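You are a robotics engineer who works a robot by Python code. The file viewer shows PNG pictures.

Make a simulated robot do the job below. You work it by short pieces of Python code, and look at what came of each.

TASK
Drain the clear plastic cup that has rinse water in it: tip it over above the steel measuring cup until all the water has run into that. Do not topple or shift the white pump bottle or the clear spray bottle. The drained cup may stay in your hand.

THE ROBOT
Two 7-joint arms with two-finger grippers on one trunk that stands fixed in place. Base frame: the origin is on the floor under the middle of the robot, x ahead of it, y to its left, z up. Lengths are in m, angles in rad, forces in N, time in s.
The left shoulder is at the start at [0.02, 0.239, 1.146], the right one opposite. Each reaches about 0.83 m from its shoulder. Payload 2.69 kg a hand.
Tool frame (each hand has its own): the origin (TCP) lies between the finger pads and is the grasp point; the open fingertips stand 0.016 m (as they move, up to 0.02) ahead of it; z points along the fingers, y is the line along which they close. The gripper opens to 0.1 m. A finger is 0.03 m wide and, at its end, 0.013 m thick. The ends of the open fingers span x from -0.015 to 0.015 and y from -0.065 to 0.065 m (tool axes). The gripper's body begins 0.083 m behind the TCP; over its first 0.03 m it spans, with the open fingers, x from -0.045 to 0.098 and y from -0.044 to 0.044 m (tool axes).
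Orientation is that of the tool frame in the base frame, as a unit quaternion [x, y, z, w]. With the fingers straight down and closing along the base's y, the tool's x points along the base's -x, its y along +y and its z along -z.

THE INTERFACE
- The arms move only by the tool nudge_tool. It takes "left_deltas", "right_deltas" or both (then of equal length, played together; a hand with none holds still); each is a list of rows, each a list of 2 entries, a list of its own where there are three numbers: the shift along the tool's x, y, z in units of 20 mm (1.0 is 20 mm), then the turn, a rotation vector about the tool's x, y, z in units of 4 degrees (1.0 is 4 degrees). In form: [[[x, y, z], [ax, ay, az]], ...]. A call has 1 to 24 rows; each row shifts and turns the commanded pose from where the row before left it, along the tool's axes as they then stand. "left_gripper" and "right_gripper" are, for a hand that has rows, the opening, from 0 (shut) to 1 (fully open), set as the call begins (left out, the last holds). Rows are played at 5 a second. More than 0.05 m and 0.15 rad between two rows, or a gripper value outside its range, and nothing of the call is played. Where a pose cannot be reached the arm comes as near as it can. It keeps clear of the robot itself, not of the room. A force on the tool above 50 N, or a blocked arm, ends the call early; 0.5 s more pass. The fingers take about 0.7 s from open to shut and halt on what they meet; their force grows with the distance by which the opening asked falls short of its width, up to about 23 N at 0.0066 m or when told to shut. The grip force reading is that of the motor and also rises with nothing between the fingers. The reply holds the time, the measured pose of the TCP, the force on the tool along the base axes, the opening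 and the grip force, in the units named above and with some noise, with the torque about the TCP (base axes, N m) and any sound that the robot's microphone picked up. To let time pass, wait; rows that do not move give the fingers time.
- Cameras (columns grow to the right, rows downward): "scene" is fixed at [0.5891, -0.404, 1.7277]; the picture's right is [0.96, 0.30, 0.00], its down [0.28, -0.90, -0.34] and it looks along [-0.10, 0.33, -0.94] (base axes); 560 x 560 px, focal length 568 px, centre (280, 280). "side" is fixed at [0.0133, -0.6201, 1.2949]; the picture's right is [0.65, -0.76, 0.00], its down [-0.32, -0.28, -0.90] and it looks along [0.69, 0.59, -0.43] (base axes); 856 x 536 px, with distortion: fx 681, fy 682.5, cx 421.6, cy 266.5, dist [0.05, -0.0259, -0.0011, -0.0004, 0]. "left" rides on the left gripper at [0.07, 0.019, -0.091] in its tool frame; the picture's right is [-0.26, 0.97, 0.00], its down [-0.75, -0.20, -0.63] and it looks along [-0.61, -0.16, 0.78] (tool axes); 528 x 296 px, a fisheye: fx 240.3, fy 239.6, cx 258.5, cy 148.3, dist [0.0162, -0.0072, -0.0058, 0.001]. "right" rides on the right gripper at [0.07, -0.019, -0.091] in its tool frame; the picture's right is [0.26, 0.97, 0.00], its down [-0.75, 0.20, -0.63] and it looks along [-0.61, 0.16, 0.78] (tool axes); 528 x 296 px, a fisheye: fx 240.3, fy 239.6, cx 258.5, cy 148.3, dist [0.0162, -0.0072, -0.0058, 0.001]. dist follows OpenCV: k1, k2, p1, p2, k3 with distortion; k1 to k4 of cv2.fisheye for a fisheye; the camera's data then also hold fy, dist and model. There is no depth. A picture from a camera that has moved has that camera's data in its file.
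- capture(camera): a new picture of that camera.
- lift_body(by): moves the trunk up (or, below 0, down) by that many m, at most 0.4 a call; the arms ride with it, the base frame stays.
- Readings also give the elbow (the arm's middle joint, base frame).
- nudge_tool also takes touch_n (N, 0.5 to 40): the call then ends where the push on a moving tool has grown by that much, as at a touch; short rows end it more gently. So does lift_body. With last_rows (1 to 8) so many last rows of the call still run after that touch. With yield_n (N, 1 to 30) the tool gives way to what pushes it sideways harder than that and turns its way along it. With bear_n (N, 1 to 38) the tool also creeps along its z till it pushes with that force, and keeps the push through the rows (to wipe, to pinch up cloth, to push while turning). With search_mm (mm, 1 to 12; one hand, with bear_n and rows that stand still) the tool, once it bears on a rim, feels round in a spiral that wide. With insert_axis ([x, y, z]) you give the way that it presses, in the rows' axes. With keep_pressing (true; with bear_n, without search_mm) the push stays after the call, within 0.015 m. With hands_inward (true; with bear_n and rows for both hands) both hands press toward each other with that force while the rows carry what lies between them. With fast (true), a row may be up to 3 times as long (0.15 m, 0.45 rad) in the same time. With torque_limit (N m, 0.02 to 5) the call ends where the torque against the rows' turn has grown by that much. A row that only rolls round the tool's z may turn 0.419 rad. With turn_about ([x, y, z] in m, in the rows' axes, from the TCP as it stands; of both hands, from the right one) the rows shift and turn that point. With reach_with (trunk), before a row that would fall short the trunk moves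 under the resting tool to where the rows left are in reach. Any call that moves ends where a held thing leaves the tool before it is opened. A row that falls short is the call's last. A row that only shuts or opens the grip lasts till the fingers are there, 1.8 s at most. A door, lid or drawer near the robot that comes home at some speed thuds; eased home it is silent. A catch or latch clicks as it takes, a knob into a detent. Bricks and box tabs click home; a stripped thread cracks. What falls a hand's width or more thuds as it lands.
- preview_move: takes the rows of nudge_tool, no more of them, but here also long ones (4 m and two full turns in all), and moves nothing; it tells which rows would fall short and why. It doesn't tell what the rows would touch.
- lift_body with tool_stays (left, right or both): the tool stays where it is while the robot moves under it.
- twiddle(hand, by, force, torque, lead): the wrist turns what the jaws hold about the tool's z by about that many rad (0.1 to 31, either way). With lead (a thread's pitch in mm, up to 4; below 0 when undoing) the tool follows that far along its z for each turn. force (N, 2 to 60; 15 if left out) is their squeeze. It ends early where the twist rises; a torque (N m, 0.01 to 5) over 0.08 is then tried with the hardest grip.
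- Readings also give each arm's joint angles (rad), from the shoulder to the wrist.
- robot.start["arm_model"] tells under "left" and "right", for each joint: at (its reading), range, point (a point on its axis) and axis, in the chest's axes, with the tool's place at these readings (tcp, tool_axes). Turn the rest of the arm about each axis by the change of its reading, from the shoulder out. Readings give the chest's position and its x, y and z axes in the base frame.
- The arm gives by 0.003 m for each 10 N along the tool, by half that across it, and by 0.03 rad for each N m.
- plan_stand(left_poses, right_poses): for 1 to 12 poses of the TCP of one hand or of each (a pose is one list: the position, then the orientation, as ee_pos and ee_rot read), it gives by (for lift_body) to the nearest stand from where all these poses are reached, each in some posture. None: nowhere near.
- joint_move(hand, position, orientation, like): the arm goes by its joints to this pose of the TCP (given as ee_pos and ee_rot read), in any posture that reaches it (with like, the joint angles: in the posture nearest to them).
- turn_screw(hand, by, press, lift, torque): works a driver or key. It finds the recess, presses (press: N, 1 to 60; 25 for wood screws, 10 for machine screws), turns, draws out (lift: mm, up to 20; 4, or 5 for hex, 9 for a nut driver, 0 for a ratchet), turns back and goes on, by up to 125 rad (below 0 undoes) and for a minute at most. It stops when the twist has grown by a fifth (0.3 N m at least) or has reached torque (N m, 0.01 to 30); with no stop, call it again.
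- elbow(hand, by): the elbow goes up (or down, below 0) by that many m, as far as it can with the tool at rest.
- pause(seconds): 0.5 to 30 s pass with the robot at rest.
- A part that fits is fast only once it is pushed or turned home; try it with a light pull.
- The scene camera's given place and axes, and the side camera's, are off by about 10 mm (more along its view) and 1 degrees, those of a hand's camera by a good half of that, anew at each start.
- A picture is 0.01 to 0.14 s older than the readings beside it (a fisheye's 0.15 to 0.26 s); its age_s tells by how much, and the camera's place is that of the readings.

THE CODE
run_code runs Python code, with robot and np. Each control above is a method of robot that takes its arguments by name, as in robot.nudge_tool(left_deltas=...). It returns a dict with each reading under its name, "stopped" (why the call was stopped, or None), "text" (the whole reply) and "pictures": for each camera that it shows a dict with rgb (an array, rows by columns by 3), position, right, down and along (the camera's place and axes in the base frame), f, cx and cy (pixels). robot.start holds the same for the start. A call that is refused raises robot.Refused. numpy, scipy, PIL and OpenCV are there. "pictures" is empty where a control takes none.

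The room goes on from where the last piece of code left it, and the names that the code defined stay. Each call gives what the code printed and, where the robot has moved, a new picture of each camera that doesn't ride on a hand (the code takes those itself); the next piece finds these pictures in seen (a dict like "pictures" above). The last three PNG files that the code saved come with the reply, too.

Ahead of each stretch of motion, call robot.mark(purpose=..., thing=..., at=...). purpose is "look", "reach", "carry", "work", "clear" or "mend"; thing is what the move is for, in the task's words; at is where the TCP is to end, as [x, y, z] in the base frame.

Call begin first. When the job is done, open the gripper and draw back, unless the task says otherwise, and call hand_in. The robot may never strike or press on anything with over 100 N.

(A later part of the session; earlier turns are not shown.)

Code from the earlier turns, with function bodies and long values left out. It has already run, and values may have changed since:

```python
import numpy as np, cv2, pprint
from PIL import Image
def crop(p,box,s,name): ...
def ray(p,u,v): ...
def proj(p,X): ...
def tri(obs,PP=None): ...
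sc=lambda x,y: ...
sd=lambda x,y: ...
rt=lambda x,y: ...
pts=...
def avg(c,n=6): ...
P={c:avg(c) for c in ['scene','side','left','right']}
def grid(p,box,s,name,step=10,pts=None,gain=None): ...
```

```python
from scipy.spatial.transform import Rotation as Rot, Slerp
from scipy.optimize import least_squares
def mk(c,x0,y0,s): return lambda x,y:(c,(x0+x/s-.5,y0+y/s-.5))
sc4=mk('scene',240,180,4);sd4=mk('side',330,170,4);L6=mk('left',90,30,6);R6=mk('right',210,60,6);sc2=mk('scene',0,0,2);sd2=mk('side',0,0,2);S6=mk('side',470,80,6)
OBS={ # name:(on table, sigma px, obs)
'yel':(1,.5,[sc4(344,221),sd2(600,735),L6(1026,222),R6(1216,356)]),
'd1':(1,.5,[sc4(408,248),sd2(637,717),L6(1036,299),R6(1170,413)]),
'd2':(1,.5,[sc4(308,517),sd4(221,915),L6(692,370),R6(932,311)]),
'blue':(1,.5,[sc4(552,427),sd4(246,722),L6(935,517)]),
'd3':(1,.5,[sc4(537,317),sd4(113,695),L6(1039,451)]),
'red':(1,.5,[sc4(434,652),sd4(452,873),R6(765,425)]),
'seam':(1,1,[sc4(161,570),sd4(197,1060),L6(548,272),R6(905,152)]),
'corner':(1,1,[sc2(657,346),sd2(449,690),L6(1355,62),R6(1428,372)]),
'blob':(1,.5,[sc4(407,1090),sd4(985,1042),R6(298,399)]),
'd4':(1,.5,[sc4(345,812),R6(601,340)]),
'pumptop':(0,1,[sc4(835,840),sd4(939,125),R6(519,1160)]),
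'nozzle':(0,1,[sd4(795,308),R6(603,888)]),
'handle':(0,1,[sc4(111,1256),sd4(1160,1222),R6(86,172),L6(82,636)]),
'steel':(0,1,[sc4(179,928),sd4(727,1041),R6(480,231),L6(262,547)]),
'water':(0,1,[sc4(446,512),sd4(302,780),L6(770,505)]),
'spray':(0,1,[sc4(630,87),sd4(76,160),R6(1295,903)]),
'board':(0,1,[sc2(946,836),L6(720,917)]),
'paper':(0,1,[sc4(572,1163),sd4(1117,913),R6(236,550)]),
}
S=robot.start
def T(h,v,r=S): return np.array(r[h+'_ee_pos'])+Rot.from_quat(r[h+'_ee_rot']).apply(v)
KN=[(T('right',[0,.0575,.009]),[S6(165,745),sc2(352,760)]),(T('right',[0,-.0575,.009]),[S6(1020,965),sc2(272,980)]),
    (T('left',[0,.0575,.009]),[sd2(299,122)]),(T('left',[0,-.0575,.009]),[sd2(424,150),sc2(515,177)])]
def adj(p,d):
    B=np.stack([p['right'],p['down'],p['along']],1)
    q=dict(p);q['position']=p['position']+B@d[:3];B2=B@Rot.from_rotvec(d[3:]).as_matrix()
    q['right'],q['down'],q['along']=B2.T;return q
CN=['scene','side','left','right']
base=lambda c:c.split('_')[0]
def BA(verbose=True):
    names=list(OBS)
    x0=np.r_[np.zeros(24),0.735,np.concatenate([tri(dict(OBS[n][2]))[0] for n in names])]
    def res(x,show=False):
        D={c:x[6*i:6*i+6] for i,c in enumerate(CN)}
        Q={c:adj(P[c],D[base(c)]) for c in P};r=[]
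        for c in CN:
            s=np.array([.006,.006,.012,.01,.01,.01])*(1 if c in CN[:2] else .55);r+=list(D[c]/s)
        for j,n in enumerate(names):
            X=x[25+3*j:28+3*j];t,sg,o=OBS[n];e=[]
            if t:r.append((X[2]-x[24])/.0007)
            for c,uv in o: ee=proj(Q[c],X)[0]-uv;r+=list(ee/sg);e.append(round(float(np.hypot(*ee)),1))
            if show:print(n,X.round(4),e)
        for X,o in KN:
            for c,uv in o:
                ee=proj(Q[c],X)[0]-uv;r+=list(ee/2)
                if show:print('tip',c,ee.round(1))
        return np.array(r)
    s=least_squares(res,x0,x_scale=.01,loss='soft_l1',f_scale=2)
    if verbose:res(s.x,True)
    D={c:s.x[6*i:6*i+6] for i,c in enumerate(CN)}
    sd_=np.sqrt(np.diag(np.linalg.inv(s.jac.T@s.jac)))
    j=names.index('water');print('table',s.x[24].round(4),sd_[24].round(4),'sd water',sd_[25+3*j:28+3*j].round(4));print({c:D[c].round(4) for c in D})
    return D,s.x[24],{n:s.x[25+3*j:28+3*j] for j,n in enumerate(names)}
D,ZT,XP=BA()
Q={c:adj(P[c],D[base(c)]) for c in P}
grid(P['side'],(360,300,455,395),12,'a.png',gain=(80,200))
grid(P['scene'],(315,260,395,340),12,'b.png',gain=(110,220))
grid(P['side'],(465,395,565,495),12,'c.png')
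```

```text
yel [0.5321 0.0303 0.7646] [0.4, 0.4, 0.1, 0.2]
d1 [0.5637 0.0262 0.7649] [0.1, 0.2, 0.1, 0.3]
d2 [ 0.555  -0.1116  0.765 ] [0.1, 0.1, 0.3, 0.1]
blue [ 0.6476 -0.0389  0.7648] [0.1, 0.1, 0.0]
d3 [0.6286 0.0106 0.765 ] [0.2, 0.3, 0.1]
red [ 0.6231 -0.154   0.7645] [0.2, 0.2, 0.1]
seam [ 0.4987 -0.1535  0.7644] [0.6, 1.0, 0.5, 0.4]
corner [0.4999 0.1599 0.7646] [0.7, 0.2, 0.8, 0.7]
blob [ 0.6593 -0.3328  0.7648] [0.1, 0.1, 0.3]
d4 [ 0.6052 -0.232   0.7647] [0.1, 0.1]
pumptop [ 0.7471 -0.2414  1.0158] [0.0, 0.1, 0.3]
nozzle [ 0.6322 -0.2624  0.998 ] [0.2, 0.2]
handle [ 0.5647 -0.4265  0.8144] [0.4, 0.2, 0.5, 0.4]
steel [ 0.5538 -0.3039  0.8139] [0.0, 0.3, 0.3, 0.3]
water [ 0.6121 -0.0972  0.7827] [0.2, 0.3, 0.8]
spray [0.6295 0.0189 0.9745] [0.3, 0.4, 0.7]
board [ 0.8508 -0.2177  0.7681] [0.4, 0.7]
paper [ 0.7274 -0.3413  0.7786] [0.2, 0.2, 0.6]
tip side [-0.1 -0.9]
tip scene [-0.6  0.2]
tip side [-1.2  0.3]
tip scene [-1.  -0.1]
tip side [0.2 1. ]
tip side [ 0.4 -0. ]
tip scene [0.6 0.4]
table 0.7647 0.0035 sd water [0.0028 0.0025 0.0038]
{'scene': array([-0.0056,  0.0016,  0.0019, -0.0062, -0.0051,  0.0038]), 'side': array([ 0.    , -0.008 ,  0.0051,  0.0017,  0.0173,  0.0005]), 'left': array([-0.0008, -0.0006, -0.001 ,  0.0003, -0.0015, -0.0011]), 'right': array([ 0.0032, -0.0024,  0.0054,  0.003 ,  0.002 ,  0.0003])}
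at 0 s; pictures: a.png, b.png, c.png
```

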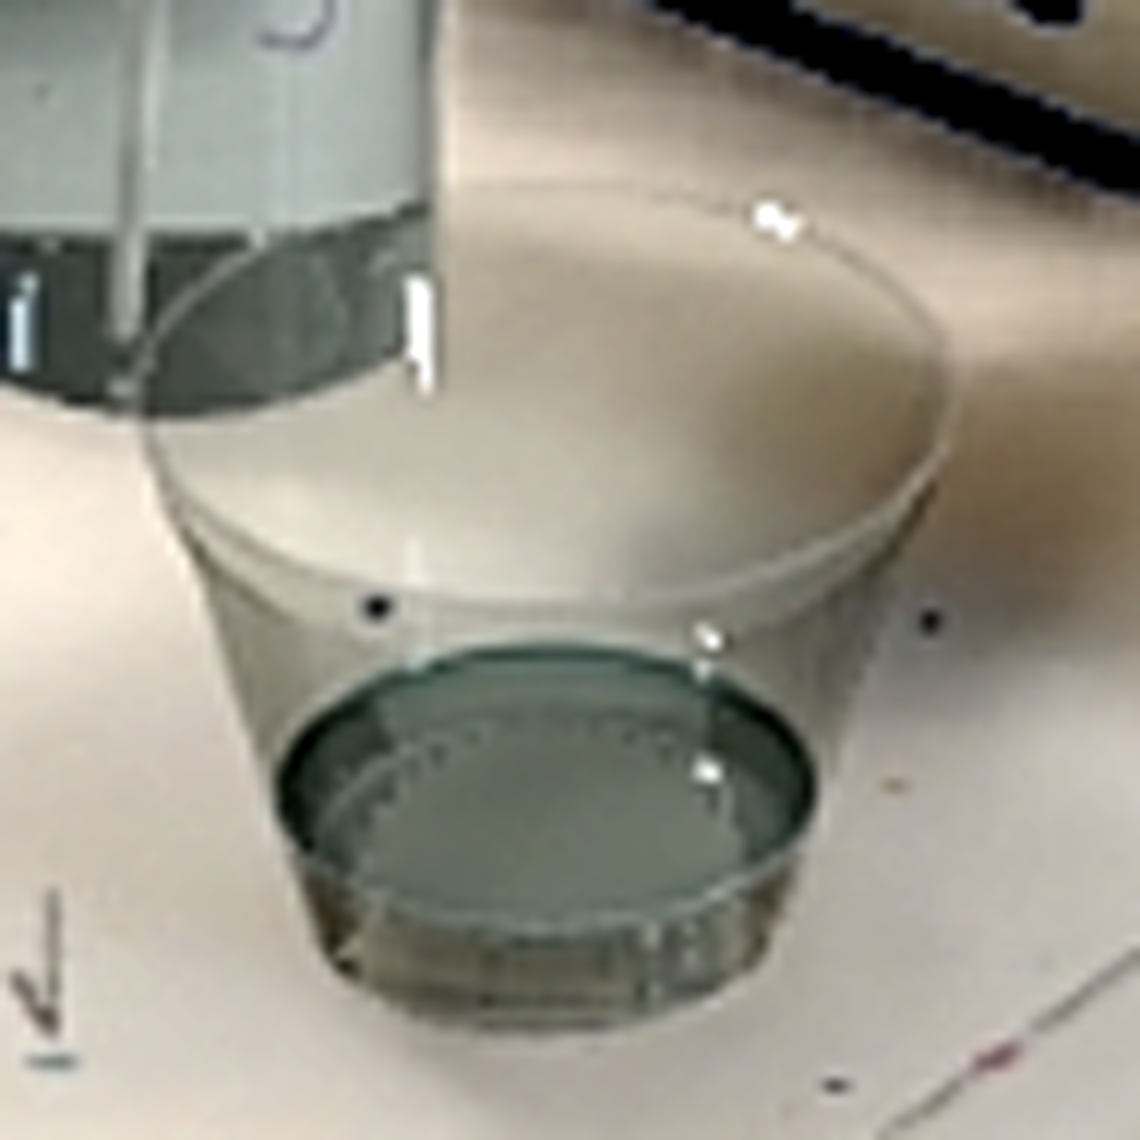

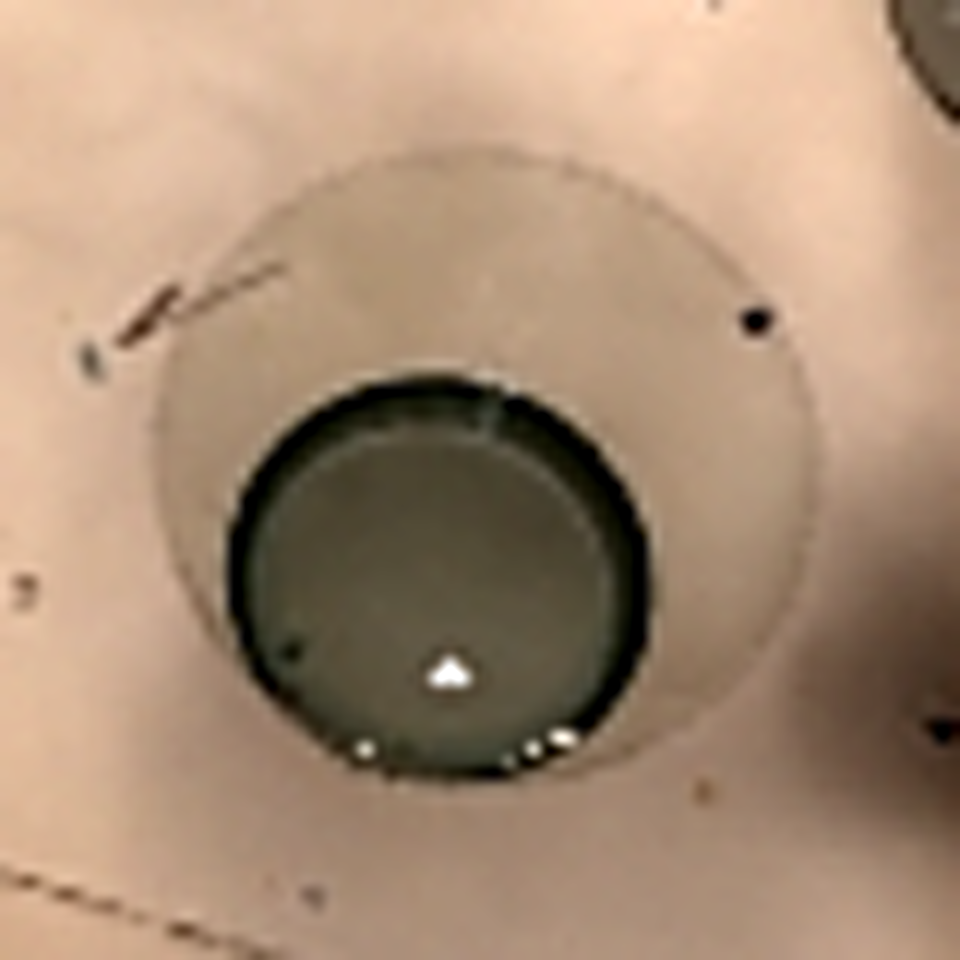

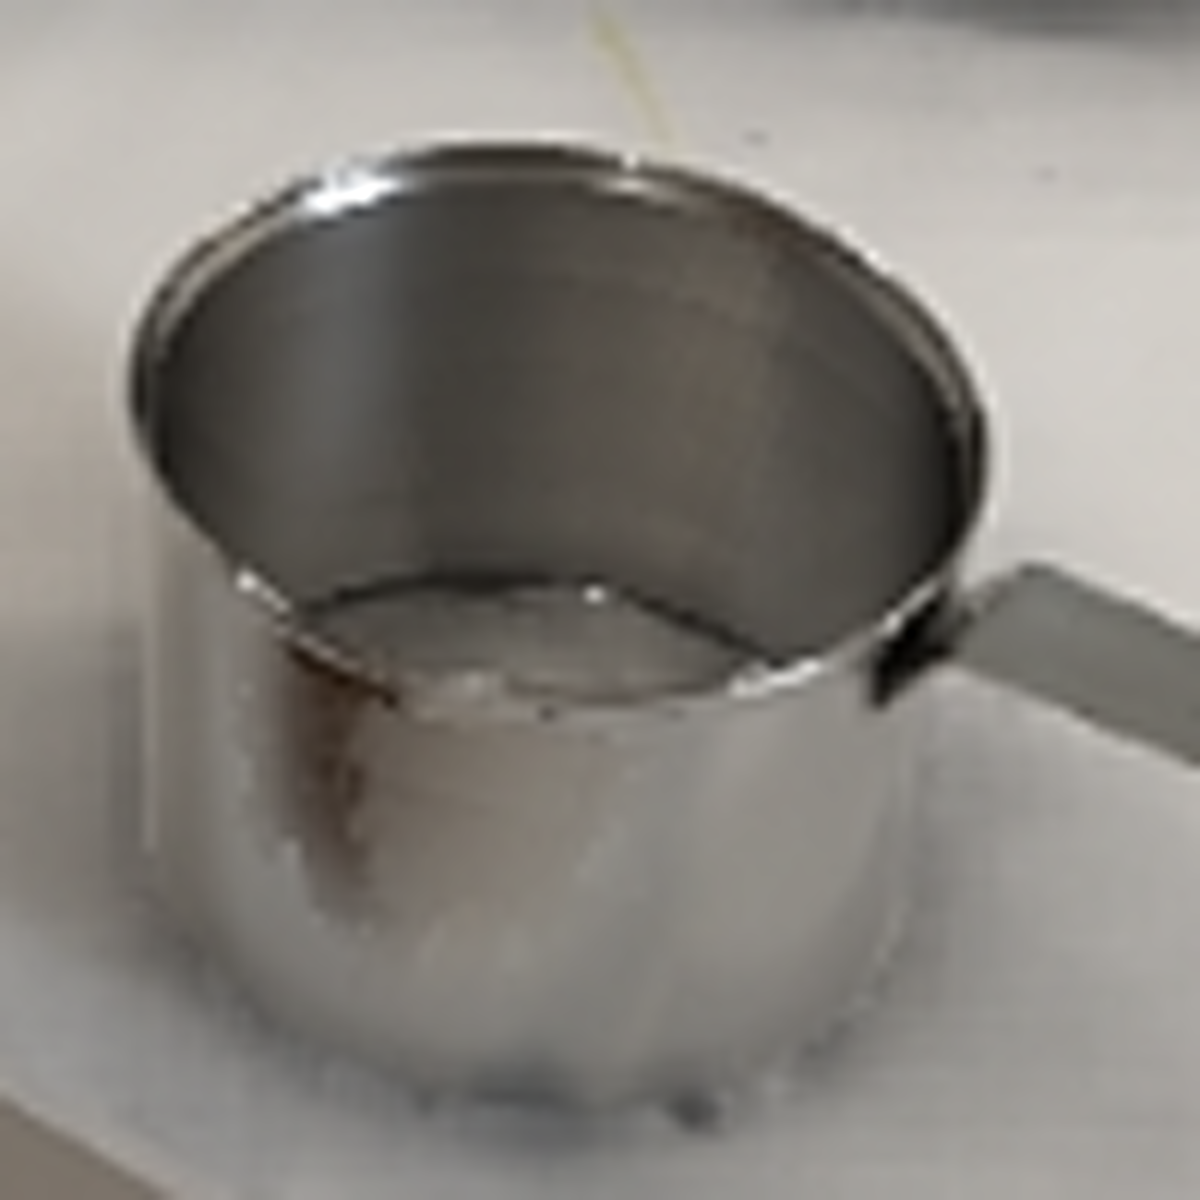

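```python
A12=mk('side',360,300,12);B12=mk('scene',315,260,12);C12=mk('side',465,395,12)
def onz(o,z):
    c,uv=o;p,d=ray(Q[c],*uv);return p+d*(z-p[2])/d[2]
def circ(obs,x0,z=None):
    f=lambda x:[np.linalg.norm(onz(o,x[2] if z is None else z)[:2]-x[:2])-x[3] for o in obs]
    s=least_squares(f,x0);return s.x.round(4),np.abs(s.fun).max().round(4)
RIM=[A12(138,400),A12(260,240),A12(550,180),A12(775,218),A12(900,300),A12(955,400),A12(870,520),A12(550,606),A12(300,555),
     B12(157,440),B12(470,146),B12(822,460),B12(700,715),B12(280,212),B12(700,235),B12(200,620)]
WAT=[A12(275,795),A12(548,642),A12(820,795),A12(548,928),B12(228,570),B12(435,375),B12(652,590),B12(440,782)]
BOT=[A12(330,955),A12(420,1012),A12(545,1035),A12(680,1012),A12(765,955)]
STE=[C12(130,390),C12(510,143),C12(990,450),C12(600,712),C12(245,585),C12(850,250),C12(230,228),C12(900,620),sc4(79,925),sc4(280,928),sc4(180,824),sc4(200,1030)]
print('rim',circ(RIM,[.61,-.1,.83,.045]));print('water',circ(WAT,[.61,-.1,.78,.03]));print('steel',circ(STE,[.55,-.3,.81,.04]))
cc=circ(RIM,[.61,-.1,.83,.045])[0]
print('bottom r',[np.linalg.norm(onz(o,ZT)[:2]-cc[:2]).round(4) for o in BOT])
print('spray base',onz(sc4(668,315),ZT),'pump base',onz(sd4(872,800),ZT), onz(sd4(712,790),ZT))
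# finger geometry on the plane tool x=+0.015
Rr=Rot.from_quat(S['right_ee_rot']);pr=np.array(S['right_ee_pos'])
def ontool(o,x):
    p,d=ray(Q[o[0]],*o[1]);p=Rr.inv().apply(p-pr);d=Rr.inv().apply(d);return (p+d*(x-p[0])/d[0]).round(4)
for n,o,x in [('pad back',S6(222,550),.013),('pad front',S6(168,745),.013),('pad back',S6(890,708),.013),('pad front',S6(920,945),.013),('pivot',S6(332,122),.02),('pivot',S6(850,207),.02)]: print(n,ontool(o,x))
# kinematics
def fk(q,h='right',dz=0,full=False,r=S):
    M=S['arm_model'][h];R=np.eye(3);t=np.zeros(3);pts=[];axs=[]
    for i in range(7):
        a=np.array(M['axis'][i]);a=a/np.linalg.norm(a);p=np.array(M['point'][i])
        pts.append(R@p+t);axs.append(R@a)
        Ri=Rot.from_rotvec(a*(q[i]-M['at'][i])).as_matrix()
        t=t+R@(p-Ri@p);R=R@Ri
    C=np.array(r['chest axes']).T;c=np.array(r['chest position'])+[0,0,dz]
    pos=C@(R@np.array(M['tcp'])+t)+c;Rt=C@R@np.array(M['tool_axes']).T
    if full:return pos,Rt,np.array(pts)@C.T+c,np.array(axs)@C.T
    return pos,Rt
print(fk(S['right_joint angles'],full=True))
```

```text
rim (array([ 0.6126, -0.0962,  0.834 ,  0.0456]), np.float64(0.0014))
water (array([ 0.6121, -0.0971,  0.7821,  0.0304]), np.float64(0.0012))
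steel (array([ 0.5539, -0.3035,  0.815 ,  0.0397]), np.float64(0.001))
bottom r [np.float64(0.0264), np.float64(0.0253), np.float64(0.0256), np.float64(0.0262), np.float64(0.027)]
spray base [0.68521599 0.0287539  0.76472017] pump base [ 0.75194182 -0.23933099  0.76472017] [ 0.72081374 -0.19332295  0.76472017]
pad back [ 0.013   0.0425 -0.0224]
pad front [0.013  0.0486 0.0041]
pad back [ 0.013  -0.0443 -0.0222]
pad front [ 0.013  -0.0516  0.0038]
pivot [ 0.02    0.0274 -0.0769]
pivot [ 0.02   -0.0353 -0.0765]
(array([ 0.42414176, -0.39742176,  1.13566279]), array([[-0.99991526,  0.00112974,  0.01639558],
       [ 0.00119822,  0.99999742,  0.00305246],
       [-0.01639332,  0.0031562 , -0.99991371]]), array([[ 0.02077292, -0.16920004,  1.14539652],
       [ 0.0207591 , -0.23830004,  1.14539652],
       [ 0.05329507, -0.25314066,  1.23531945],
       [ 0.1550107 , -0.29764419,  1.43399834],
       [ 0.2475121 , -0.33318931,  1.42249095],
       [ 0.42079457, -0.39807604,  1.34066783],
       [ 0.42168721, -0.39793462,  1.28563971]]), array([[-2.00000000e-04, -1.00000000e+00,  0.00000000e+00],
       [ 9.40279496e-01, -1.89190432e-04, -3.40544152e-01],
       [ 3.36492521e-01, -1.54315614e-01,  9.29005952e-01],
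       [ 3.60633084e-01,  9.32400068e-01,  2.42202900e-02],
       [ 8.56451151e-01, -3.20714080e-01, -4.04624285e-01],
       [-3.54343880e-01, -9.35080822e-01, -8.74188563e-03],
       [ 1.63955022e-02,  3.05244787e-03, -9.99908845e-01]]))
at 0 s; pictures: none, as the robot has not moved
```

```python
CUP=np.array([0.6124,-0.0966,ZT]);STEEL=np.array([0.554,-0.3035,0.815])
Rc=Rot.from_rotvec([0,0.0168,0]).as_matrix()
def FK(q,h='right',dz=0):
    p,R,pts,ax=fk(q,h,dz,True);return Rc@p,Rc@R,pts@Rc.T,ax@Rc.T
print(FK(S['right_joint angles'])[0])
def Rg(yaw,pitch):
    a,p=np.radians([yaw,pitch]);f=np.array([np.cos(a),np.sin(a),0]);up=np.array([0,0,1.])
    z=f*np.cos(p)-up*np.sin(p);x=f*np.sin(p)+up*np.cos(p)
    return Rot.from_matrix(np.stack([x,np.cross(z,x),z],1))
def ik(p,R,q0,h='right',dz=0,w=.003):
    rg=np.array(S['arm_model'][h]['range'])
    def f(q):
        pp,RR,_,_=FK(q,h,dz);return np.r_[pp-p,.3*(Rot.from_matrix(RR)*R.inv()).as_rotvec(),w*(q-q0)]
    def J(q):
        pp,RR,pts,ax=FK(q,h,dz);return np.vstack([np.cross(ax,pp-pts).T,.3*ax.T,w*np.eye(7)])
    s=least_squares(f,np.clip(q0,rg[:,0]+1e-3,rg[:,1]-1e-3),jac=J,bounds=(rg[:,0],rg[:,1]),max_nfev=60)
    return s.x,np.linalg.norm(s.fun[:6])
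rng=np.random.default_rng(0)
np.set_printoptions(suppress=True,linewidth=150)
for h,yaw in [('right',0),('right',25),('left',-25)]:
    rg=np.array(S['arm_model'][h]['range']);sol=[]
    for i in range(40):
        q,e=ik(CUP+[0,0,.035],Rg(yaw,20),rng.uniform(rg[:,0],rg[:,1]),h)
        if e<2e-3: sol.append(q)
    print(h,yaw)
    for q in sorted(sol,key=lambda q:(np.sign(q[5]),q[2])): print(q.round(2),FK(q,h)[2][3].round(2),np.minimum(q-rg[:,0],rg[:,1]-q).min().round(2))
```

```text
[ 0.44316015 -0.39742176  1.12837728]
right 0
[ 1.69 -0.15  0.27  1.52 -2.86 -1.13 -0.31] [ 0.36 -0.18  1.15] 0.0
[ 1.69 -0.15  0.28  1.52 -2.86 -1.13 -0.31] [ 0.36 -0.18  1.15] 0.0
[ 0.96  0.43  1.58  1.52  2.83 -1.11 -1.43] [ 0.29 -0.35  0.96] 0.03
[ 0.85  0.43  1.73  1.52  2.78 -1.07 -1.55] [ 0.27 -0.34  0.94] 0.09
[ 0.76  0.41  1.87  1.52  2.73 -1.04 -1.64] [ 0.25 -0.34  0.92] 0.13
[ 0.34  0.1   2.57  1.52  2.57 -0.77 -2.26] [ 0.17 -0.25  0.85] 0.0
[ 1.72 -0.29  0.11  1.52  0.36  1.08  3.  ] [ 0.35 -0.14  1.16] 0.0
[ 1.72 -0.3   0.11  1.52  0.36  1.08  3.  ] [ 0.35 -0.14  1.16] 0.0
[ 1.64 -0.02  0.43  1.52  0.2   1.16  2.67] [ 0.36 -0.22  1.14] 0.33
[1.51 0.19 0.73 1.52 0.04 1.2  2.38] [ 0.36 -0.28  1.1 ] 0.6
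[ 1.1   0.42  1.37  1.52 -0.24  1.15  1.86] [ 0.31 -0.34  1.  ] 0.82
[ 1.08  0.42  1.4   1.52 -0.25  1.14  1.84] [ 0.31 -0.34  0.99] 0.83
[ 1.01  0.43  1.5   1.52 -0.29  1.12  1.76] [ 0.29 -0.35  0.98] 0.83
[ 0.99  0.43  1.53  1.52 -0.3   1.12  1.74] [ 0.29 -0.35  0.97] 0.83
[ 0.89  0.43  1.67  1.52 -0.34  1.09  1.64] [ 0.28 -0.35  0.95] 0.83
[ 0.74  0.4   1.9   1.52 -0.42  1.03  1.48] [ 0.25 -0.34  0.92] 0.67
[ 0.72  0.39  1.92  1.52 -0.43  1.02  1.45] [ 0.25 -0.34  0.92] 0.64
[ 0.56  0.32  2.17  1.52 -0.49  0.94  1.26] [ 0.22 -0.32  0.88] 0.39
[ 0.4   0.18  2.44  1.52 -0.55  0.83  1.01] [ 0.18 -0.28  0.86] 0.12
[ 0.34  0.1   2.57  1.52 -0.57  0.77  0.88] [ 0.17 -0.25  0.85] 0.0
[ 0.34  0.1   2.57  1.52 -0.57  0.77  0.88] [ 0.17 -0.25  0.85] 0.0
right 25
[ 1.72 -0.22 -0.06  1.54  2.86 -1.08  0.14] [ 0.36 -0.17  1.16] 0.0
[ 1.72 -0.22 -0.06  1.54  2.86 -1.08  0.14] [ 0.36 -0.17  1.16] 0.0
[ 1.72 -0.21 -0.05  1.54  2.86 -1.08  0.13] [ 0.36 -0.17  1.16] 0.0
[ 1.63  0.23  0.46  1.54  2.68 -0.9  -0.41] [ 0.36 -0.3   1.13] 0.18
[ 1.61  0.26  0.51  1.54  2.67 -0.88 -0.46] [ 0.36 -0.31  1.13] 0.19
[ 1.6   0.29  0.55  1.54  2.67 -0.87 -0.5 ] [ 0.35 -0.31  1.12] 0.19
[ 1.59  0.3   0.56  1.54  2.66 -0.86 -0.51] [ 0.35 -0.32  1.12] 0.2
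[ 1.47  0.44  0.81  1.54  2.64 -0.77 -0.75] [ 0.34 -0.36  1.09] 0.23
[ 1.28  0.55  1.13  1.54  2.65 -0.67 -1.04] [ 0.31 -0.38  1.04] 0.22
[ 1.24  0.57  1.18  1.54  2.65 -0.65 -1.09] [ 0.31 -0.39  1.04] 0.21
[ 1.14  0.59  1.34  1.54  2.68 -0.6  -1.24] [ 0.29 -0.39  1.02] 0.18
[ 1.07  0.6   1.45  1.54  2.7  -0.58 -1.34] [ 0.28 -0.4   1.  ] 0.16
[ 0.91  0.61  1.67  1.54  2.78 -0.52 -1.58] [ 0.26 -0.4   0.97] 0.09
[ 1.69 -0.4  -0.27  1.54 -0.18  1.13 -2.79] [ 0.34 -0.12  1.15] 0.0
[ 1.69 -0.4  -0.27  1.54 -0.18  1.13 -2.79] [ 0.34 -0.12  1.15] 0.0
[ 1.71 -0.28 -0.13  1.54 -0.25  1.1  -2.93] [ 0.35 -0.15  1.16] 0.07
[ 1.63  0.22  0.45  1.54 -0.45  0.91  2.74] [ 0.36 -0.3   1.13] 0.26
[ 1.6   0.28  0.53  1.54 -0.47  0.88  2.66] [ 0.35 -0.31  1.12] 0.34
[ 1.58  0.31  0.59  1.54 -0.48  0.85  2.6 ] [ 0.35 -0.32  1.12] 0.4
[ 1.42  0.47  0.89  1.54 -0.51  0.74  2.32] [ 0.33 -0.36  1.08] 0.68
[ 1.04  0.61  1.49  1.54 -0.43  0.57  1.76] [ 0.28 -0.4   1.  ] 0.98
[ 1.01  0.61  1.52  1.54 -0.41  0.56  1.72] [ 0.28 -0.4   0.99] 0.98
[ 0.79  0.59  1.86  1.54 -0.28  0.49  1.33] [ 0.24 -0.39  0.95] 0.7
[ 0.72  0.56  1.97  1.54 -0.22  0.47  1.2 ] [ 0.23 -0.39  0.93] 0.6
[ 0.62  0.52  2.13  1.54 -0.11  0.45  0.97] [ 0.22 -0.38  0.91] 0.44
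[0.43 0.37 2.46 1.54 0.16 0.46 0.41] [ 0.19 -0.34  0.87] 0.11
left -25
[ 1.1   0.08  1.38  1.19  2.86 -0.75 -1.39] [0.32 0.23 0.99] 0.0
[ 1.1   0.08  1.38  1.19  2.86 -0.75 -1.4 ] [0.32 0.23 0.99] 0.0
[ 1.09  0.08  1.38  1.19  2.86 -0.75 -1.4 ] [0.32 0.23 0.99] 0.0
[ 1.09  0.08  1.39  1.19  2.86 -0.75 -1.4 ] [0.32 0.23 0.99] 0.0
[ 1.05  0.08  1.46  1.19  2.85 -0.73 -1.47] [0.32 0.24 0.98] 0.01
[ 0.59 -0.06  2.25  1.19  2.77 -0.55 -2.31] [0.23 0.2  0.89] 0.09
[ 0.58 -0.06  2.27  1.19  2.77 -0.55 -2.33] [0.23 0.2  0.88] 0.09
[ 1.5  -0.19  0.62  1.19 -0.04  0.84  2.48] [0.35 0.16 1.09] 0.21
[ 1.5  -0.18  0.63  1.19 -0.04  0.83  2.46] [0.35 0.16 1.09] 0.22
[ 1.36 -0.04  0.92  1.19 -0.14  0.82  2.18] [0.35 0.2  1.06] 0.36
[ 1.22  0.04  1.18  1.19 -0.22  0.78  1.93] [0.34 0.22 1.02] 0.44
[ 1.12  0.07  1.35  1.19 -0.26  0.76  1.78] [0.33 0.23 0.99] 0.47
[ 0.9   0.08  1.71  1.19 -0.34  0.68  1.43] [0.29 0.24 0.94] 0.48
[ 0.79  0.05  1.89  1.19 -0.36  0.64  1.24] [0.27 0.23 0.92] 0.46
[ 0.78  0.05  1.9   1.19 -0.36  0.64  1.24] [0.27 0.23 0.92] 0.45
[ 0.6  -0.04  2.22  1.19 -0.37  0.56  0.87] [0.23 0.2  0.89] 0.35
[ 0.59 -0.05  2.24  1.19 -0.37  0.55  0.84] [0.23 0.2  0.89] 0.32
at 0 s; pictures: none, as the robot has not moved
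```

```python
def rows_from(p0,R0,poses):
    rows=[];p,R=np.array(p0),R0
    for p1,R1 in poses:
        rows.append([(R.inv().apply(p1-p)/.02).tolist(),((R.inv()*R1).as_rotvec()/np.radians(4)).tolist()]);p,R=np.array(p1),R1
    return rows
def pose(r,h): return np.array(r[h+'_ee_pos']),Rot.from_quat(r[h+'_ee_rot'])
fdir=lambda yaw:np.array([np.cos(np.radians(yaw)),np.sin(np.radians(yaw)),0])
UP=np.array([0,0,1.]);HC=.069;RR_=.0456
def plan(h,yaw,yawp,sgn,pitch=18,h0=.035):
    R=Rg(yaw,pitch);g=CUP+UP*h0-.002*fdir(yaw);pre=g-.085*fdir(yaw)+UP*.02
    rimc=R.inv().apply(CUP+UP*HC-g);ax=R.inv().apply(UP)
    L=[(pre,R),(g,R),(g+UP*.08,R)]
    for ph,hl in [(20,.10),(55,.05),(90,.03),(125,.025)]:
        Rp=Rg(yawp,pitch)*Rot.from_rotvec([0,0,sgn*np.radians(ph)])
        a=Rp.apply(ax);d=-UP+a*a[2];d/=np.linalg.norm(d)
        L.append((STEEL+UP*hl-Rp.apply(rimc)-RR_*d,Rp))
    return L
for h,yaw,yawp,sgn,q in [('left',-20,-35,1,[1.3,0,1,1.2,-.2,.8,2.1]),('left',-25,-45,1,[1.3,0,1,1.2,-.2,.8,2.1]),('right',15,10,-1,[1.4,.4,.9,1.5,-.4,.8,2.3]),('right',30,20,1,[1.5,.4,.8,1.5,2.6,-.8,-.7])]:
    print(h,yaw,yawp,sgn);q=np.array(q,float)
    for p,R in plan(h,yaw,yawp,sgn):
        q,e=ik(p,R,q,h);print(p.round(3),q.round(2),round(e,4),FK(q,h)[2][3].round(2))
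def approach(h,pre,R,qe,n=12):
    q0=np.array(S[h+'_joint angles']);q1,_=ik(pre,R,np.array(qe,float),h);p0,R0=pose(S,h);L=[]
    for s in np.linspace(0,1,n+1)[1:]:
        pp,RR,_,_=FK(q0+(q1-q0)*s,h);L.append((p0+(pre-p0)*s,Rot.from_matrix(RR)))
    L[-1]=(pre,R);return L
for h,yaw,yawp,sgn,q in [('left',-25,-40,1,[1.3,0,1,1.2,-.2,.8,2.1]),('right',15,10,-1,[1.4,.4,.9,1.5,-.4,.8,2.3])]:
    L=plan(h,yaw,yawp,sgn);L=approach(h,*L[0],q)+L[1:]
    r=robot.preview_move(**{h+'_deltas':rows_from(*pose(S,h),L)});print(h,r['text'],r.keys())
```

```text
left -20 -35 1
[ 0.531 -0.067  0.82 ] [ 1.33  0.11  1.01  1.63 -0.18  1.22  2.06] 0.0 [0.35 0.25 1.05]
[ 0.611 -0.096  0.8  ] [ 1.28 -0.04  1.03  1.17 -0.16  0.92  2.09] 0.0 [0.34 0.2  1.03]
[ 0.611 -0.096  0.88 ] [1.46 0.03 1.08 1.4  0.   0.99 1.98] 0.0 [0.36 0.22 1.09]
[ 0.586 -0.26   0.898] [ 1.49 -0.38  0.97  0.97  0.12  0.66  1.66] 0.0001 [0.33 0.1  1.1 ]
[ 0.591 -0.263  0.88 ] [ 1.42 -0.4   0.97  0.86  0.07  0.61  1.04] 0.0001 [0.32 0.09 1.08]
[ 0.583 -0.279  0.888] [ 1.34 -0.4   1.15  0.83  0.05  0.63  0.24] 0.0002 [0.31 0.09 1.06]
[ 0.563 -0.297  0.897] [ 1.22 -0.4   1.4   0.86 -0.04  0.68 -0.62] 0.0006 [0.3  0.09 1.04]
left -25 -45 1
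[ 0.534 -0.06   0.82 ] [ 1.35  0.16  0.99  1.65 -0.24  1.11  2.07] 0.0 [0.35 0.27 1.05]
[ 0.611 -0.096  0.8  ] [ 1.29 -0.    1.01  1.19 -0.23  0.83  2.12] 0.0 [0.34 0.21 1.04]
[ 0.611 -0.096  0.88 ] [ 1.48  0.06  1.05  1.42 -0.05  0.89  2.01] 0.0 [0.36 0.23 1.1 ]
[ 0.593 -0.266  0.898] [ 1.5  -0.36  0.92  0.9  -0.08  0.42  1.83] 0.0001 [0.33 0.1  1.1 ]
[ 0.597 -0.27   0.88 ] [ 1.45 -0.4   0.87  0.79 -0.15  0.38  1.3 ] 0.0001 [0.32 0.09 1.09]
[ 0.587 -0.284  0.888] [ 1.42 -0.4   0.98  0.8  -0.07  0.4   0.5 ] 0.0002 [0.32 0.09 1.08]
[ 0.564 -0.299  0.897] [ 1.42 -0.4   1.05  0.88 -0.    0.48 -0.24] 0.0002 [0.32 0.09 1.08]
right 15 10 -1
[ 0.528 -0.119  0.82 ] [ 1.42  0.57  0.86  1.92 -0.4   1.18  2.18] 0.0 [ 0.32 -0.39  1.08]
[ 0.61  -0.097  0.8  ] [ 1.39  0.42  0.91  1.56 -0.35  0.96  2.25] 0.0 [ 0.33 -0.35  1.07]
[ 0.61  -0.097  0.88 ] [ 1.58  0.49  0.92  1.76 -0.19  0.98  2.14] 0.0 [ 0.34 -0.37  1.12]
[ 0.564 -0.357  0.898] [ 1.77  1.17  0.72  1.9  -0.62  0.62  1.95] 0.0001 [ 0.18 -0.53  1.15]
[ 0.57  -0.356  0.88 ] [ 1.83  1.06  0.55  1.85 -0.7   0.7   1.53] 0.0 [ 0.21 -0.51  1.16]
[ 0.57  -0.338  0.888] [ 1.96  0.89  0.34  1.89 -0.65  0.83  1.05] 0.0 [ 0.25 -0.48  1.19]
[ 0.56  -0.313  0.897] [ 2.05  0.68  0.15  1.97 -0.57  1.01  0.58] 0.0 [ 0.28 -0.44  1.23]
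right 30 20 1
[ 0.537 -0.14   0.82 ] [ 1.55  0.66  0.69  1.85  2.42 -0.87 -0.72] 0.0 [ 0.31 -0.42  1.11]
[ 0.611 -0.098  0.8  ] [ 1.47  0.45  0.78  1.51  2.45 -0.73 -0.61] 0.0 [ 0.33 -0.36  1.09]
[ 0.611 -0.098  0.88 ] [ 1.69  0.51  0.74  1.71  2.62 -0.71 -0.71] 0.0 [ 0.33 -0.38  1.15]
[ 0.536 -0.252  0.898] [ 1.76  1.04  0.7   2.05  2.54 -0.73 -0.55] 0.0 [ 0.22 -0.51  1.15]
[ 0.542 -0.25   0.88 ] [ 1.57  1.06  0.89  2.    2.54 -0.69 -0.02] 0.0 [ 0.22 -0.51  1.12]
[ 0.55  -0.265  0.888] [ 1.46  1.13  1.08  1.98  2.57 -0.58  0.5 ] 0.0 [ 0.2  -0.52  1.11]
[ 0.554 -0.292  0.897] [ 1.33  1.22  1.27  1.95  2.6  -0.46  1.03] 0.0001 [ 0.17 -0.53  1.1 ]
left left hand would fall short: row 17, 18 (row 17: the arm would meet the robot's body; short by 0.011 m and 0.367 rad; the last pose is in reach with the trunk moved by -0.1 m; with reach_with the robot looks for a place from which the rows are in reach) dict_keys(['stopped', 'text', 'left hand would fall short', 'pictures'])
right every row is in reach dict_keys(['stopped', 'text', 'every row is in reach', 'pictures'])
at 0 s; pictures: scene, side
```

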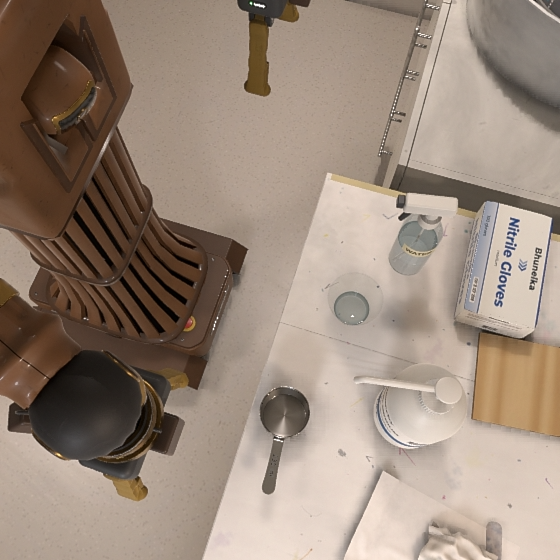

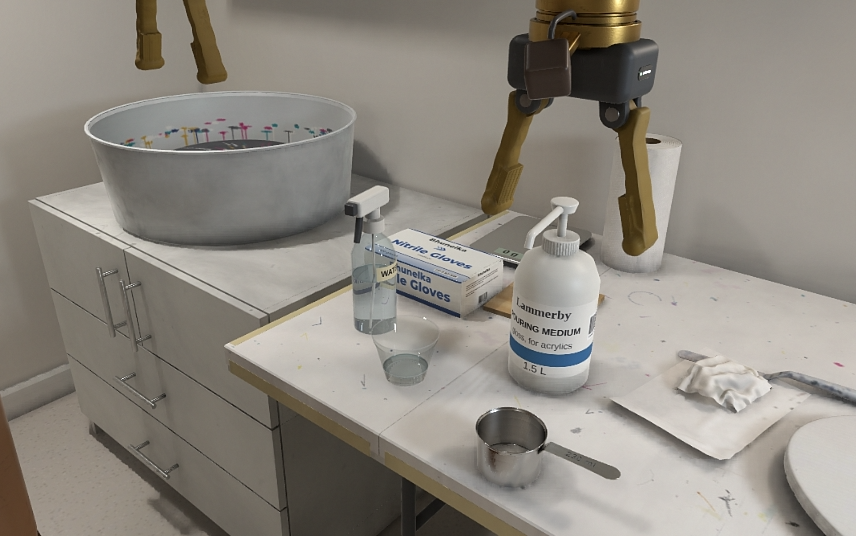

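```python
YAW,PITCH,H0=15,18,.035
RG=Rg(YAW,PITCH);G=CUP+UP*H0-.002*fdir(YAW);PRE=G-.08*fdir(YAW)+UP*.02
def trap(n,a=3,b=3):
    v=np.ones(n);v[:a]=np.arange(1,a+1)/(a+1);v[n-b:]=np.arange(b,0,-1)/(b+1);return np.cumsum(v)/v.sum()
def bez(C,s):
    C=[np.array(c,float) for c in C]
    while len(C)>1:C=[a+(b-a)*s for a,b in zip(C,C[1:])]
    return C[0]
def chk(rows):
    a=np.array(rows);print(len(rows),'rows, max',(np.linalg.norm(a[:,0],axis=1).max()*.02).round(4),(np.linalg.norm(a[:,1],axis=1).max()*np.radians(4)).round(4))
p0,R0=pose(S,'right');print('geodesic',(R0.inv()*RG).as_rotvec(),(R0.inv()*RG).magnitude())
sl=Slerp([0,1],Rot.concatenate([R0,RG]))
APP=[(bez([p0,[.45,-.17,.88],PRE],s),sl(min(s,1))) for s in trap(24)]
rows=rows_from(p0,R0,APP);chk(rows)
q=np.array(S['right_joint angles'])
for p,R in APP:
    q,e=ik(p,R,q);print(p.round(3),q.round(2),round(e,4),FK(q)[2][3].round(2),(p+R.apply([.1,0,-.1])).round(2))
print(robot.preview_move(right_deltas=rows)['text'])
L=APP[1::2]+plan('right',15,10,-1)[1:]
print(robot.preview_move(right_deltas=rows_from(p0,R0,L))['text'])
```

```text
geodesic [-1.7184725   0.22329765  2.36096048] 2.9286761458661545
24 rows, max 0.0298 0.1395
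[ 0.443 -0.393  1.123] [ 2.79  0.16 -0.33  1.62  0.   -1.13 -0.34] 0.0 [ 0.18 -0.3   1.43] [ 0.34 -0.39  1.22]
[ 0.443 -0.382  1.111] [ 2.77  0.16 -0.33  1.64  0.04 -1.12 -0.3 ] 0.0 [ 0.18 -0.3   1.43] [ 0.34 -0.38  1.21]
[ 0.444 -0.366  1.094] [ 2.75  0.17 -0.31  1.67  0.1  -1.09 -0.24] 0.0 [ 0.19 -0.3   1.42] [ 0.35 -0.36  1.2 ]
[ 0.445 -0.346  1.072] [ 2.72  0.18 -0.3   1.72  0.19 -1.04 -0.16] 0.0 [ 0.2  -0.31  1.42] [ 0.35 -0.34  1.18]
[ 0.447 -0.327  1.051] [ 2.7   0.2  -0.27  1.76  0.27 -0.98 -0.1 ] 0.0 [ 0.21 -0.31  1.41] [ 0.35 -0.32  1.16]
[ 0.449 -0.308  1.031] [ 2.67  0.23 -0.25  1.8   0.35 -0.91 -0.05] 0.0 [ 0.21 -0.32  1.41] [ 0.36 -0.3   1.14]
[ 0.452 -0.291  1.011] [ 2.63  0.27 -0.22  1.84  0.44 -0.84 -0.01] 0.0 [ 0.22 -0.33  1.4 ] [ 0.36 -0.28  1.12]
[ 0.454 -0.274  0.993] [ 2.6   0.32 -0.18  1.88  0.53 -0.76  0.02] 0.0 [ 0.23 -0.34  1.39] [ 0.37 -0.26  1.1 ]
[ 0.458 -0.258  0.975] [ 2.56  0.38 -0.13  1.92  0.62 -0.67  0.03] 0.0 [ 0.23 -0.36  1.37] [ 0.37 -0.24  1.09]
[ 0.461 -0.242  0.958] [ 2.51  0.45 -0.07  1.96  0.71 -0.57  0.03] 0.0 [ 0.24 -0.38  1.36] [ 0.38 -0.23  1.07]
[ 0.465 -0.228  0.942] [ 2.46  0.55  0.01  1.99  0.81 -0.46  0.  ] 0.0 [ 0.24 -0.41  1.34] [ 0.39 -0.21  1.06]
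[ 0.469 -0.214  0.927] [ 2.38  0.67  0.13  2.02  0.9  -0.33 -0.05] 0.0 [ 0.24 -0.44  1.31] [ 0.39 -0.2   1.05]
[ 0.473 -0.201  0.913] [ 2.25  0.84  0.31  2.04  0.98 -0.17 -0.12] 0.0001 [ 0.23 -0.47  1.26] [ 0.4  -0.19  1.03]
[ 0.478 -0.189  0.899] [ 1.97  1.03  0.66  2.05  0.92  0.04 -0.1 ] 0.0001 [ 0.22 -0.51  1.19] [ 0.41 -0.18  1.02]
[ 0.483 -0.178  0.887] [1.58 1.12 1.08 2.06 0.67 0.18 0.11] 0.0001 [ 0.2  -0.52  1.13] [ 0.41 -0.17  1.01]
[ 0.489 -0.167  0.875] [1.25 1.12 1.41 2.07 0.4  0.28 0.37] 0.0001 [ 0.2  -0.52  1.08] [ 0.42 -0.16  1.  ]
[ 0.495 -0.157  0.864] [1.01 1.08 1.63 2.06 0.19 0.37 0.58] 0.0001 [ 0.19 -0.51  1.05] [ 0.43 -0.16  0.99]
[ 0.501 -0.148  0.854] [0.83 1.01 1.78 2.05 0.03 0.45 0.75] 0.0 [ 0.19 -0.5   1.02] [ 0.44 -0.15  0.98]
[ 0.508 -0.14   0.845] [ 0.7   0.94  1.89  2.03 -0.11  0.54  0.89] 0.0 [ 0.18 -0.48  0.99] [ 0.44 -0.14  0.97]
[ 0.514 -0.133  0.837] [ 0.6   0.86  1.98  2.   -0.21  0.62  1.  ] 0.0 [ 0.18 -0.46  0.96] [ 0.45 -0.14  0.96]
[ 0.522 -0.126  0.829] [ 0.53  0.77  2.04  1.97 -0.3   0.69  1.1 ] 0.0 [ 0.17 -0.44  0.93] [ 0.46 -0.14  0.96]
[ 0.527 -0.122  0.824] [ 0.48  0.7   2.08  1.94 -0.36  0.75  1.17] 0.0 [ 0.17 -0.43  0.92] [ 0.47 -0.14  0.95]
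[ 0.531 -0.119  0.821] [ 0.46  0.66  2.11  1.92 -0.4   0.78  1.21] 0.0 [ 0.17 -0.42  0.91] [ 0.47 -0.13  0.95]
[ 0.533 -0.118  0.82 ] [ 0.45  0.64  2.12  1.91 -0.42  0.8   1.23] 0.0 [ 0.17 -0.41  0.9 ] [ 0.47 -0.13  0.95]
every row is in reach
every row is in reach
at 0 s; pictures: scene, side
```

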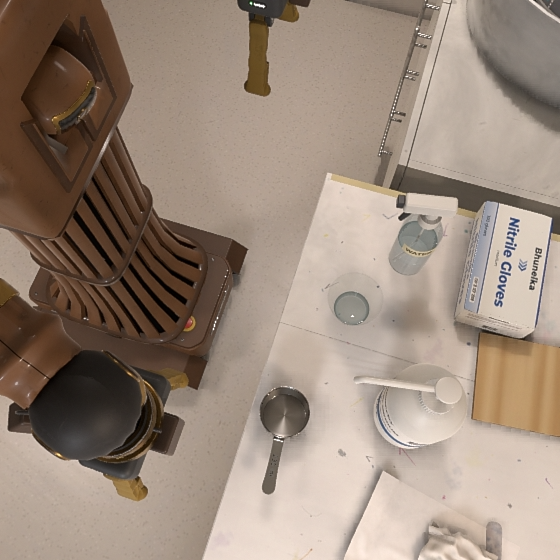

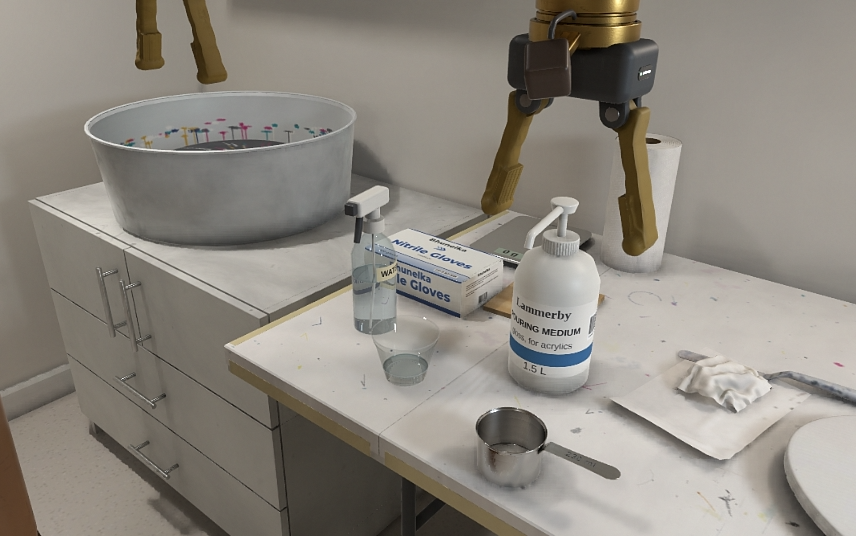

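```python
q0=np.array(S['right_joint angles'])
for qe in [[1.42,.57,.86,1.92,-.4,1.18,2.18],[1.05,.7,1.4,1.92,-.45,1.,1.8]]:
    q1,_=ik(PRE,RG,np.array(qe));ss=np.linspace(0,1,101)
    F=[FK(q0+(q1-q0)*s) for s in ss];Rs=Rot.from_matrix([f[1] for f in F]);ps=np.array([f[0] for f in F])
    arc=np.r_[0,np.cumsum((Rs[:-1].inv()*Rs[1:]).magnitude())];print(q1.round(2),arc[-1]);print(ps[::10].round(3))
    Rs=Rot.concatenate([R0,Rs[1:-1],RG]);sl2=Slerp(ss,Rs)
    A2=[]
    for t in trap(24,2,2):
        s=float(np.interp(t*arc[-1],arc,ss));A2.append((bez([p0,[.47,-.19,.88],PRE],s),sl2(s)))
    rows=rows_from(p0,R0,A2);chk(rows);q=q0
    for p,R in A2:
        q,e=ik(p,R,q);print(p.round(3),q.round(2),round(e,4),FK(q)[2][3].round(2))
    print(robot.preview_move(right_deltas=rows)['text'])
    print(robot.preview_move(right_deltas=rows_from(p0,R0,A2[1::2]+plan('right',15,10,-1)[1:]))['text'])
```

```text
[ 1.42  0.57  0.86  1.91 -0.39  1.17  2.18] 3.0376062481484922
[[ 0.443 -0.397  1.128]
 [ 0.485 -0.372  1.059]
 [ 0.515 -0.337  0.993]
 [ 0.535 -0.294  0.934]
 [ 0.545 -0.247  0.884]
 [ 0.549 -0.201  0.847]
 [ 0.548 -0.159  0.823]
 [ 0.546 -0.127  0.812]
 [ 0.543 -0.108  0.809]
 [ 0.539 -0.105  0.813]
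 [ 0.533 -0.118  0.82 ]]
24 rows, max 0.0461 0.1381
[ 0.444 -0.386  1.114] [ 2.79  0.13 -0.33  1.67  0.01 -1.07 -0.31] 0.0 [ 0.18 -0.29  1.43]
[ 0.448 -0.363  1.087] [ 2.77  0.09 -0.31  1.76  0.07 -0.93 -0.23] 0.0 [ 0.19 -0.28  1.43]
[ 0.453 -0.334  1.052] [ 2.74  0.05 -0.27  1.87  0.16 -0.76 -0.13] 0.0 [ 0.2  -0.26  1.43]
[ 0.457 -0.309  1.023] [ 2.71  0.05 -0.22  1.94  0.26 -0.61 -0.06] 0.0 [ 0.21 -0.26  1.42]
[ 0.462 -0.288  0.999] [ 2.67  0.08 -0.17  2.    0.35 -0.48 -0.  ] 0.0 [ 0.22 -0.27  1.42]
[ 0.466 -0.269  0.978] [ 2.64  0.14 -0.11  2.04  0.43 -0.35  0.04] 0.0 [ 0.22 -0.29  1.41]
[ 0.47  -0.253  0.96 ] [ 2.59  0.21 -0.04  2.07  0.49 -0.23  0.07] 0.0 [ 0.23 -0.31  1.39]
[ 0.474 -0.239  0.944] [ 2.54  0.31  0.03  2.09  0.54 -0.11  0.09] 0.0 [ 0.24 -0.34  1.38]
[ 0.478 -0.226  0.929] [2.47 0.43 0.12 2.1  0.57 0.01 0.12] 0.0 [ 0.25 -0.37  1.35]
[ 0.482 -0.214  0.916] [2.39 0.55 0.23 2.11 0.56 0.13 0.16] 0.0 [ 0.25 -0.4   1.32]
[ 0.486 -0.203  0.904] [2.28 0.67 0.35 2.11 0.53 0.23 0.21] 0.0 [ 0.26 -0.43  1.29]
[ 0.49  -0.193  0.894] [2.16 0.77 0.48 2.11 0.47 0.33 0.29] 0.0 [ 0.26 -0.45  1.25]
[ 0.494 -0.184  0.884] [2.01 0.85 0.62 2.11 0.39 0.4  0.39] 0.0 [ 0.26 -0.47  1.22]
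[ 0.498 -0.175  0.875] [1.86 0.9  0.76 2.1  0.29 0.47 0.51] 0.0 [ 0.25 -0.48  1.18]
[ 0.501 -0.167  0.866] [1.72 0.93 0.88 2.1  0.18 0.52 0.65] 0.0 [ 0.25 -0.48  1.15]
[ 0.505 -0.16   0.859] [1.58 0.93 1.   2.08 0.08 0.57 0.8 ] 0.0 [ 0.25 -0.48  1.13]
[ 0.509 -0.152  0.852] [ 1.45  0.93  1.1   2.07 -0.03  0.63  0.95] 0.0 [ 0.25 -0.48  1.1 ]
[ 0.513 -0.146  0.845] [ 1.34  0.91  1.19  2.05 -0.12  0.68  1.09] 0.0 [ 0.25 -0.48  1.08]
[ 0.517 -0.139  0.839] [ 1.24  0.89  1.26  2.03 -0.21  0.74  1.23] 0.0 [ 0.25 -0.47  1.06]
[ 0.521 -0.134  0.834] [ 1.16  0.85  1.33  2.   -0.28  0.8   1.37] 0.0 [ 0.25 -0.46  1.04]
[ 0.525 -0.128  0.829] [ 1.08  0.82  1.38  1.97 -0.35  0.86  1.49] 0.0 [ 0.25 -0.45  1.02]
[ 0.529 -0.123  0.824] [ 1.01  0.77  1.43  1.94 -0.41  0.92  1.61] 0.0 [ 0.25 -0.44  1.  ]
[ 0.532 -0.119  0.821] [ 0.97  0.74  1.47  1.92 -0.44  0.96  1.69] 0.0 [ 0.25 -0.44  0.99]
[ 0.533 -0.118  0.82 ] [ 0.95  0.73  1.48  1.91 -0.46  0.99  1.73] 0.0 [ 0.25 -0.43  0.99]
every row is in reach
every row is in reach
[ 1.03  0.72  1.38  1.91 -0.45  1.01  1.8 ] 2.9502985329238687
[[ 0.443 -0.397  1.128]
 [ 0.483 -0.352  1.042]
 [ 0.504 -0.295  0.961]
 [ 0.51  -0.231  0.894]
 [ 0.507 -0.165  0.845]
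 [ 0.501 -0.107  0.817]
 [ 0.499 -0.063  0.806]
 [ 0.504 -0.039  0.807]
 [ 0.515 -0.041  0.813]
 [ 0.527 -0.067  0.818]
 [ 0.533 -0.118  0.82 ]]
24 rows, max 0.0493 0.1341
[ 0.446 -0.373  1.099] [ 2.77  0.13 -0.31  1.69  0.03 -1.04 -0.3 ] 0.0 [ 0.19 -0.29  1.43]
[ 0.451 -0.341  1.061] [ 2.72  0.12 -0.26  1.77  0.1  -0.91 -0.24] 0.0 [ 0.2  -0.28  1.42]
[ 0.457 -0.31   1.025] [ 2.67  0.15 -0.2   1.83  0.2  -0.79 -0.18] 0.0 [ 0.21 -0.29  1.41]
[ 0.462 -0.288  0.999] [ 2.62  0.2  -0.15  1.87  0.28 -0.69 -0.15] 0.0 [ 0.23 -0.31  1.4 ]
[ 0.466 -0.269  0.978] [ 2.58  0.25 -0.11  1.89  0.36 -0.62 -0.13] 0.0 [ 0.24 -0.32  1.39]
[ 0.47  -0.254  0.96 ] [ 2.53  0.32 -0.06  1.9   0.43 -0.55 -0.11] 0.0 [ 0.24 -0.34  1.37]
[ 0.474 -0.24   0.945] [ 2.48  0.39 -0.    1.92  0.5  -0.48 -0.1 ] 0.0 [ 0.25 -0.36  1.36]
[ 0.478 -0.227  0.931] [ 2.42  0.47  0.06  1.93  0.56 -0.41 -0.09] 0.0 [ 0.26 -0.38  1.34]
[ 0.482 -0.216  0.919] [ 2.36  0.55  0.13  1.93  0.63 -0.34 -0.09] 0.0 [ 0.26 -0.4   1.32]
[ 0.485 -0.206  0.907] [ 2.28  0.64  0.22  1.94  0.68 -0.27 -0.1 ] 0.0 [ 0.26 -0.43  1.29]
[ 0.489 -0.196  0.897] [ 2.19  0.74  0.33  1.95  0.74 -0.19 -0.11] 0.0 [ 0.26 -0.45  1.26]
[ 0.492 -0.188  0.888] [ 2.06  0.85  0.49  1.96  0.78 -0.09 -0.13] 0.0 [ 0.25 -0.47  1.22]
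[ 0.496 -0.179  0.879] [ 1.87  0.96  0.71  1.96  0.77  0.01 -0.12] 0.0001 [ 0.24 -0.49  1.18]
[ 0.499 -0.171  0.871] [ 1.62  1.04  1.    1.97  0.69  0.11 -0.04] 0.0001 [ 0.23 -0.5   1.13]
[ 0.503 -0.164  0.863] [1.35 1.06 1.29 1.97 0.54 0.2  0.11] 0.0001 [ 0.21 -0.51  1.09]
[ 0.507 -0.157  0.856] [1.11 1.05 1.53 1.98 0.38 0.27 0.28] 0.0001 [ 0.2  -0.5   1.06]
[ 0.51  -0.151  0.85 ] [0.92 1.02 1.72 1.98 0.24 0.34 0.44] 0.0 [ 0.2  -0.5   1.03]
[ 0.514 -0.144  0.844] [0.76 0.96 1.87 1.98 0.12 0.41 0.57] 0.0 [ 0.19 -0.49  1.  ]
[ 0.518 -0.138  0.838] [0.64 0.9  1.99 1.97 0.01 0.48 0.7 ] 0.0 [ 0.18 -0.47  0.97]
[ 0.521 -0.133  0.833] [ 0.54  0.83  2.08  1.96 -0.09  0.55  0.8 ] 0.0 [ 0.17 -0.46  0.95]
[ 0.525 -0.128  0.828] [ 0.45  0.75  2.16  1.95 -0.19  0.62  0.89] 0.0 [ 0.16 -0.44  0.92]
[ 0.529 -0.123  0.824] [ 0.38  0.66  2.23  1.93 -0.28  0.69  0.98] 0.0 [ 0.15 -0.42  0.9 ]
[ 0.532 -0.119  0.821] [ 0.35  0.6   2.27  1.92 -0.35  0.73  1.03] 0.0 [ 0.15 -0.4   0.89]
[ 0.533 -0.118  0.82 ] [ 0.33  0.56  2.29  1.91 -0.38  0.75  1.06] 0.0 [ 0.15 -0.39  0.88]
every row is in reach
every row is in reach
at 0 s; pictures: scene, side
```

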